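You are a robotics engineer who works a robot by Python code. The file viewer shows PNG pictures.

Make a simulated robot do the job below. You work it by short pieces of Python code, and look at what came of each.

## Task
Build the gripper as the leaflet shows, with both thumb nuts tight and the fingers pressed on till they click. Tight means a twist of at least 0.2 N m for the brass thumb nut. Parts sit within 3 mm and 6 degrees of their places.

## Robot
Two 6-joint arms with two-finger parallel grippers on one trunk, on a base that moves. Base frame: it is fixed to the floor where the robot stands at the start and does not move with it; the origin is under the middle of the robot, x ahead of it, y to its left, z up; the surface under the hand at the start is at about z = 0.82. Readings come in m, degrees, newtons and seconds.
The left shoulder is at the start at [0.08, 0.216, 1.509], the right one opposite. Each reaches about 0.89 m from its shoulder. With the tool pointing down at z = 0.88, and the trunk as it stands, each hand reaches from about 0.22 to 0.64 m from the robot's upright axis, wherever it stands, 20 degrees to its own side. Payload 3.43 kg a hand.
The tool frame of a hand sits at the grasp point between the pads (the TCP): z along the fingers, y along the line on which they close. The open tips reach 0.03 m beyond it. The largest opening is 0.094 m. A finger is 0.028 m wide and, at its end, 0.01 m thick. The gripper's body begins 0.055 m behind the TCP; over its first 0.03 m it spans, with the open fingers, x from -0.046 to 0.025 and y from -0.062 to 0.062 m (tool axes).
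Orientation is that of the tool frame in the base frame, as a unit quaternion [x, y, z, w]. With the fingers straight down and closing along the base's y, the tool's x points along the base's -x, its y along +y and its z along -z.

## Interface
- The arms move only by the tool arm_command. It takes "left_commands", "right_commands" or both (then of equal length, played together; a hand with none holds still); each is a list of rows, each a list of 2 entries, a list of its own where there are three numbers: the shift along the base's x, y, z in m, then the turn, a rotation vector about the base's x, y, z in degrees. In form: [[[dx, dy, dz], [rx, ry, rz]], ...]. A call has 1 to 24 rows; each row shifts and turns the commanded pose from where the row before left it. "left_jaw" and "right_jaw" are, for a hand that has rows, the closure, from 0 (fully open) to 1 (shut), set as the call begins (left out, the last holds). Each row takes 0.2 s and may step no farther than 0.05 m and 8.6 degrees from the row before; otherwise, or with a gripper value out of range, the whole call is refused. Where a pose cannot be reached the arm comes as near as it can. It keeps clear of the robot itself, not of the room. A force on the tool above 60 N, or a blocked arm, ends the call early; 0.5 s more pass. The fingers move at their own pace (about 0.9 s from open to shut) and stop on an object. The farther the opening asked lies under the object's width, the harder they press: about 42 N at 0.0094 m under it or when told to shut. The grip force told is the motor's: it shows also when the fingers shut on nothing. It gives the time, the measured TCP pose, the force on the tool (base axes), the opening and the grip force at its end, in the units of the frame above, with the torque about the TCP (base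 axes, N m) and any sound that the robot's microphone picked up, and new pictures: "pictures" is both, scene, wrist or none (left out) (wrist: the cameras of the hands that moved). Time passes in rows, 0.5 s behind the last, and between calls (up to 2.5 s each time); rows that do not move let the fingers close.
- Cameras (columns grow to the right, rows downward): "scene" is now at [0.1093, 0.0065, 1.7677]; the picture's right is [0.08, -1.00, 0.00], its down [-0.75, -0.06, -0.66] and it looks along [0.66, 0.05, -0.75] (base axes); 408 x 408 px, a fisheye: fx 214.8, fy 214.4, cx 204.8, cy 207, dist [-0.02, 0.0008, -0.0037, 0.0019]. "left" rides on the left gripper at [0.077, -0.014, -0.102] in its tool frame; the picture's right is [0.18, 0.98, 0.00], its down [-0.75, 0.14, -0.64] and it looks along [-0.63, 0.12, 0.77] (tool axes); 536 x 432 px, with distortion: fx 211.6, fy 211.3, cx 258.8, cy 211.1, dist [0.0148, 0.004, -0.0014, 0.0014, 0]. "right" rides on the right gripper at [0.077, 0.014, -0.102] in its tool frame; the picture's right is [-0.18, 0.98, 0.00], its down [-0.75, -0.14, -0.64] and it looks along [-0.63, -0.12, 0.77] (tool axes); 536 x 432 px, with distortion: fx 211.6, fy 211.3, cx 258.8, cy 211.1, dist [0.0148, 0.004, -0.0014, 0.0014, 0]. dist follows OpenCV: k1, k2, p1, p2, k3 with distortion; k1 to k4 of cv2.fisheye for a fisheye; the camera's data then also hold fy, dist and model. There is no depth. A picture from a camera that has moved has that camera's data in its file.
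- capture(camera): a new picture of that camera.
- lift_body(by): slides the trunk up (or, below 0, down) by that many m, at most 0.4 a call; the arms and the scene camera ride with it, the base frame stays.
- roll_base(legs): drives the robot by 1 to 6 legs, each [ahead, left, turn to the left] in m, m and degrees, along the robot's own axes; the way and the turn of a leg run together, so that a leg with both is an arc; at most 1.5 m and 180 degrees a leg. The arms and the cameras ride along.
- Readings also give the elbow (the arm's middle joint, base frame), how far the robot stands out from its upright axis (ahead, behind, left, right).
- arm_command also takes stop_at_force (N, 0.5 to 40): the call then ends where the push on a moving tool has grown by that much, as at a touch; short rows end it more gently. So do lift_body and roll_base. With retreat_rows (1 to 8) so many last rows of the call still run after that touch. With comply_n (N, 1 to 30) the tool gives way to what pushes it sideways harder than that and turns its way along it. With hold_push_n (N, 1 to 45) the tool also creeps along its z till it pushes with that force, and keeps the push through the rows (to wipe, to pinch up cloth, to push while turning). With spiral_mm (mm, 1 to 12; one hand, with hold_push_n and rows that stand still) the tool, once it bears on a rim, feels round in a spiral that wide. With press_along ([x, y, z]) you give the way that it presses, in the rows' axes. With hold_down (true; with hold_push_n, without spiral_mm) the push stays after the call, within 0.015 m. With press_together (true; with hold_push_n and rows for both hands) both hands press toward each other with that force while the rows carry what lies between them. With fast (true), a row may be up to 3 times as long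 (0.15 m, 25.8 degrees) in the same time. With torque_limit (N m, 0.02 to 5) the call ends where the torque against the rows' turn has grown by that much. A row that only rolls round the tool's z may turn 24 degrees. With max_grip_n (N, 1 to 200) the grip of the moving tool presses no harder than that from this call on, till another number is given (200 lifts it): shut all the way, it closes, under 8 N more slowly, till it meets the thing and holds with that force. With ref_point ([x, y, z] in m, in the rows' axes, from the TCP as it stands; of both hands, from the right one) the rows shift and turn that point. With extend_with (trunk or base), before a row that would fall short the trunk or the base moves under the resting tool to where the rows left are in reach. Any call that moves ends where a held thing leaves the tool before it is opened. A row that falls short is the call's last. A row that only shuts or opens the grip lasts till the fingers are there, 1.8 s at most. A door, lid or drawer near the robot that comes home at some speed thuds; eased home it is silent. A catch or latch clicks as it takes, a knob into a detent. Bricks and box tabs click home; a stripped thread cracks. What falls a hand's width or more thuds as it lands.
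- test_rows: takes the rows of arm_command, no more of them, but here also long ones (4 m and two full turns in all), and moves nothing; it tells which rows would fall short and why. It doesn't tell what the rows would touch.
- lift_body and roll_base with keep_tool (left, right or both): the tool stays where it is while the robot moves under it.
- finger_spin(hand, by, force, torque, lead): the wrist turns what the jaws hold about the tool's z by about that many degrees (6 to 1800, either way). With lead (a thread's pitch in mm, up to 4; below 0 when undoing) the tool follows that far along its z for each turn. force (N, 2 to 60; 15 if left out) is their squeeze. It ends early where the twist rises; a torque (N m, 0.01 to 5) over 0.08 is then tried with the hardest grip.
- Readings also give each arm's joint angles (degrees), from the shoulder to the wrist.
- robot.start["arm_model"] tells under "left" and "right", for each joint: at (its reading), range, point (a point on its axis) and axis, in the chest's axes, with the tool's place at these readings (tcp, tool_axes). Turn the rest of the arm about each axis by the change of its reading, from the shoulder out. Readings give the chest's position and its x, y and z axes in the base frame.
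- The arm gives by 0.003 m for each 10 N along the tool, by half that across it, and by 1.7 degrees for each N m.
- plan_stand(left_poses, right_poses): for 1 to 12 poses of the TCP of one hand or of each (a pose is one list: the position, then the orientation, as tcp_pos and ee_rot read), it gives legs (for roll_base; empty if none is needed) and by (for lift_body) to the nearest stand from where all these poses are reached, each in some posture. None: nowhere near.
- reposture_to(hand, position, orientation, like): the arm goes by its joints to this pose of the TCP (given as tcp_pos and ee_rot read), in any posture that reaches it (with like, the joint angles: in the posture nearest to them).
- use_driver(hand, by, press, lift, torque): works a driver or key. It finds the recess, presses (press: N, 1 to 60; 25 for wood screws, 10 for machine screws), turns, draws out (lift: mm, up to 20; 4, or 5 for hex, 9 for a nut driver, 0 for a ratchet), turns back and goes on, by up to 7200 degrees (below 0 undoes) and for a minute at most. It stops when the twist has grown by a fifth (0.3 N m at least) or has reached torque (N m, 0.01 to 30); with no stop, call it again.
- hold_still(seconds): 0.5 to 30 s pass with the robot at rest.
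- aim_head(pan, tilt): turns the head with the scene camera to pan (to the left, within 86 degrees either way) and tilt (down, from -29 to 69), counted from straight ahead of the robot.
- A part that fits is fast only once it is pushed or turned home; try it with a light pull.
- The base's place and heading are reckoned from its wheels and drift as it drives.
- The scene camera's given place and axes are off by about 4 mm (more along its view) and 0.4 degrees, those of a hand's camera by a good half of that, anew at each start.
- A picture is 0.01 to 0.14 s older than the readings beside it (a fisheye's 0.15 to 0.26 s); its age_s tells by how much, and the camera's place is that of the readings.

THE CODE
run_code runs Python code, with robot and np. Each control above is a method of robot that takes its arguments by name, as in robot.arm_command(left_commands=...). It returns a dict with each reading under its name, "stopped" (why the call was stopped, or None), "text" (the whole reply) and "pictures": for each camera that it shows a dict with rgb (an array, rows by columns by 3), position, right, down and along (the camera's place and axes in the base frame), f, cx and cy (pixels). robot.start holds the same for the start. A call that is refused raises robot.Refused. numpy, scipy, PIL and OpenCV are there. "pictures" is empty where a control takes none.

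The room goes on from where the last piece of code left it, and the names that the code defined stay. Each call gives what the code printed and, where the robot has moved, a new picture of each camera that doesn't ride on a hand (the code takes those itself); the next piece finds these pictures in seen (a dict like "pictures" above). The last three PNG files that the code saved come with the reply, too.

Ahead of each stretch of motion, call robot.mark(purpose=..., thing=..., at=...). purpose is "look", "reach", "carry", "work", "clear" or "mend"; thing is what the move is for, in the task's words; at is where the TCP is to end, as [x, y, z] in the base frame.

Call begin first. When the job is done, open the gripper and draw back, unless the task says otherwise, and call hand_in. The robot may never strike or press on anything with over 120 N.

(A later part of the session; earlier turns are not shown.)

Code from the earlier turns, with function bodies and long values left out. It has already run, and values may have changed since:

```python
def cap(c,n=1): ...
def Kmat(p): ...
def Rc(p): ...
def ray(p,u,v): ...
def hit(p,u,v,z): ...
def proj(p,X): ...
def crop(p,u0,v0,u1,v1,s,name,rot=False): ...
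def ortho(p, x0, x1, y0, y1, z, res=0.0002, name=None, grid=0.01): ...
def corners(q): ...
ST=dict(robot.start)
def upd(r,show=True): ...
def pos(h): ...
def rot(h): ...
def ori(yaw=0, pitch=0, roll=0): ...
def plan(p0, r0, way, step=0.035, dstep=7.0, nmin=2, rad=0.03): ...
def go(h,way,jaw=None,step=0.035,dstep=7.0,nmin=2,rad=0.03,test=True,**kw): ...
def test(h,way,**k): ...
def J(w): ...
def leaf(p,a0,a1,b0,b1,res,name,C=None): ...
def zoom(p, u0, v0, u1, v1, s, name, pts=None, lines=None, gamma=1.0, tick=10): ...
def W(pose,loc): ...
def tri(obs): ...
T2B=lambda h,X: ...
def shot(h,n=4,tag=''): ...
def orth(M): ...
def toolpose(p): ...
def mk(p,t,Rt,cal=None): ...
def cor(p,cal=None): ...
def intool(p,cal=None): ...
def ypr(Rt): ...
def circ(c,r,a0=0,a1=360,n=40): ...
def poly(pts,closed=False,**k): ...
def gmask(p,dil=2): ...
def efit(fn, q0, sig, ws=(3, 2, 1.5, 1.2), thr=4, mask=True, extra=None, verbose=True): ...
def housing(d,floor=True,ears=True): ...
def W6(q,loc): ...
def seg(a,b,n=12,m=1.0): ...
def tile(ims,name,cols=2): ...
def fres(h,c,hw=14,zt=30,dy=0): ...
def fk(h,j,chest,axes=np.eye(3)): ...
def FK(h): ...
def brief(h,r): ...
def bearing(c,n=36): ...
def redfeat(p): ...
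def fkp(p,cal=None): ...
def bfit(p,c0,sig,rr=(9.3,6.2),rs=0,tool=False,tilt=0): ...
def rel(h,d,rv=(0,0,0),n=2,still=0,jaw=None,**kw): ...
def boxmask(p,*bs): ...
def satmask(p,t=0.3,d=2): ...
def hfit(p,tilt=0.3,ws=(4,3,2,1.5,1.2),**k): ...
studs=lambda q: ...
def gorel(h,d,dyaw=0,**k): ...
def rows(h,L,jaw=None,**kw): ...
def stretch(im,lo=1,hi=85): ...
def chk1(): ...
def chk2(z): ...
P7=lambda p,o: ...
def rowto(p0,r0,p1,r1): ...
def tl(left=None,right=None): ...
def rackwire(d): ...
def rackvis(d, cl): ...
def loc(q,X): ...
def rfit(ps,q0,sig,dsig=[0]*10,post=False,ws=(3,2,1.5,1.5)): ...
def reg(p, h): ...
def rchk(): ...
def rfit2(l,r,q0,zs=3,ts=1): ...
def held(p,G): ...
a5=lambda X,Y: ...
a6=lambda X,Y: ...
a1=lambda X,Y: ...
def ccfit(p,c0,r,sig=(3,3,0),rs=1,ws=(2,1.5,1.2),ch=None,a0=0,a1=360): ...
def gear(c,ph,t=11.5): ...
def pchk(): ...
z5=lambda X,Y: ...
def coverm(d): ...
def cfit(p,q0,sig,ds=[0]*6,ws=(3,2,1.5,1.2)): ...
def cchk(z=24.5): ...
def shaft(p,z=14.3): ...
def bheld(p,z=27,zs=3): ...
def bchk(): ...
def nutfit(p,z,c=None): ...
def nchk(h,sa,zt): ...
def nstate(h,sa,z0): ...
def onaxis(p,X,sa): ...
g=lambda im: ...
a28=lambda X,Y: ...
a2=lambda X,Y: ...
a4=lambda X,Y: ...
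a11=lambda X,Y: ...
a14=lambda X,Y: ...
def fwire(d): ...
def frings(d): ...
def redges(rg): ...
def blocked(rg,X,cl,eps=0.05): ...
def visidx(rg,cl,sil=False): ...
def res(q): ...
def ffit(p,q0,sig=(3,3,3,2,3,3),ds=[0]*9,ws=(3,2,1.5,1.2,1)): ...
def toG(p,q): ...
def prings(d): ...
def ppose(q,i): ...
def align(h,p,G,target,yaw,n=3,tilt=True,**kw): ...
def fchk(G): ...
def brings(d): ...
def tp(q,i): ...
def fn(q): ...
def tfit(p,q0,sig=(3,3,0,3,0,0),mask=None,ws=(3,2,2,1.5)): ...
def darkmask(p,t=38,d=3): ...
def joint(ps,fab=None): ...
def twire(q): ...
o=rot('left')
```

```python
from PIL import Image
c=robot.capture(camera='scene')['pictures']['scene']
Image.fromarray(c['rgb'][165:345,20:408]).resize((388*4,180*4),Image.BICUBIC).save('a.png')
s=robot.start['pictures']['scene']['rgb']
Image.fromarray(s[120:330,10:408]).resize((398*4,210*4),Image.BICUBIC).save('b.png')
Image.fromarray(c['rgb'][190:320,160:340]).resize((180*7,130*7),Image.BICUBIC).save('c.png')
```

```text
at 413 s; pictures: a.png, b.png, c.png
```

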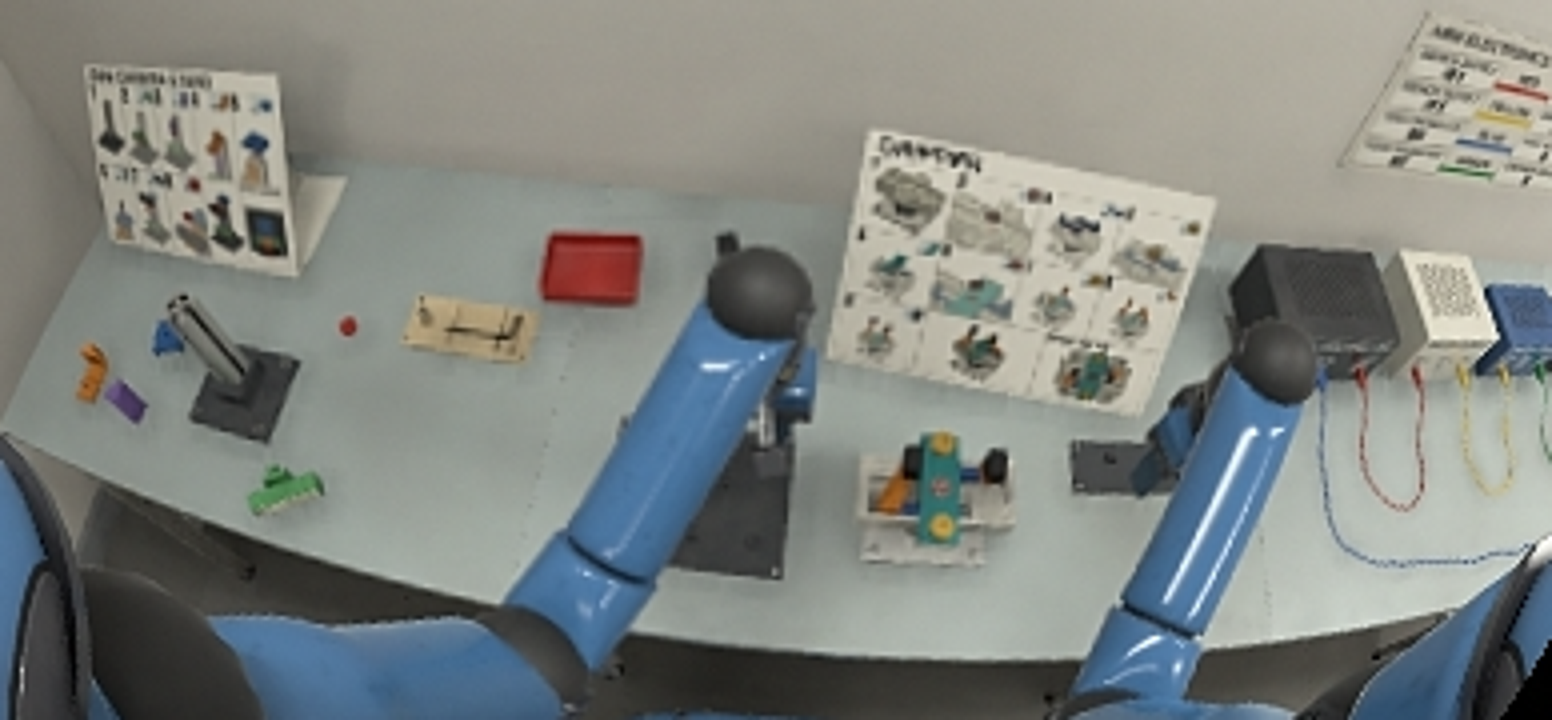

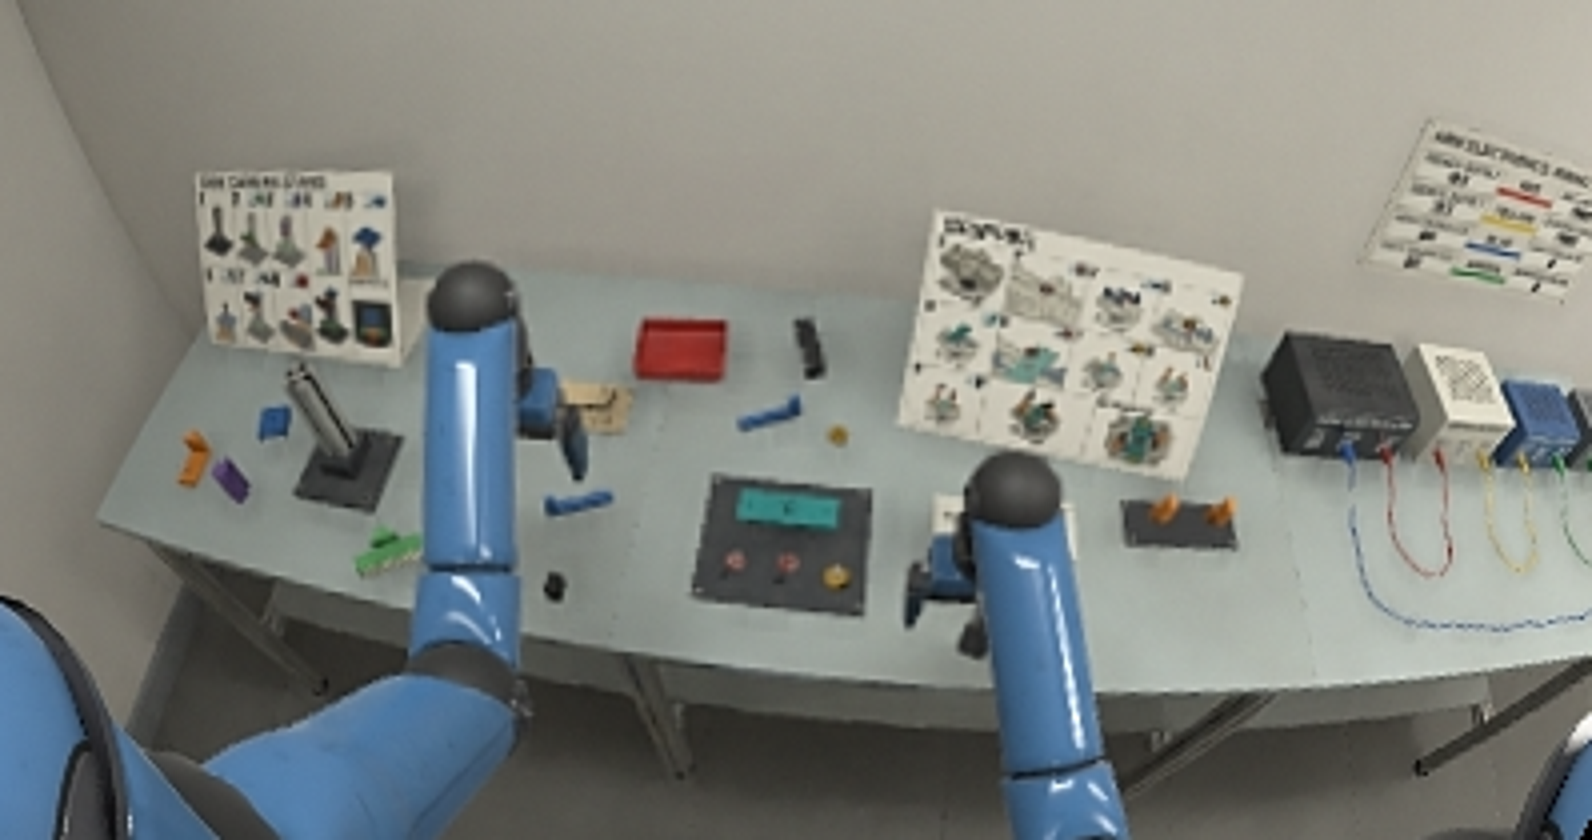

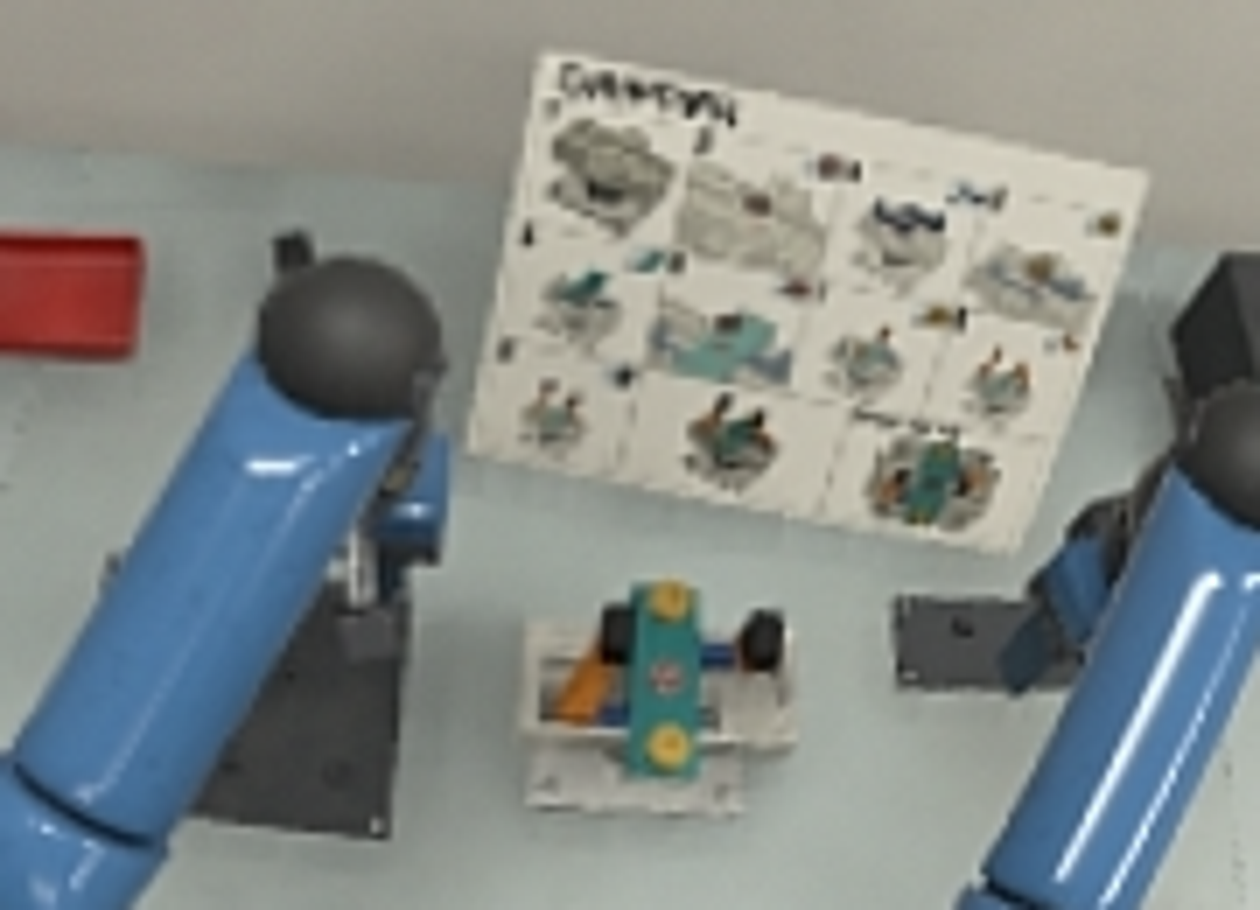

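Request:
hand_in()

```text
Handed in.
```

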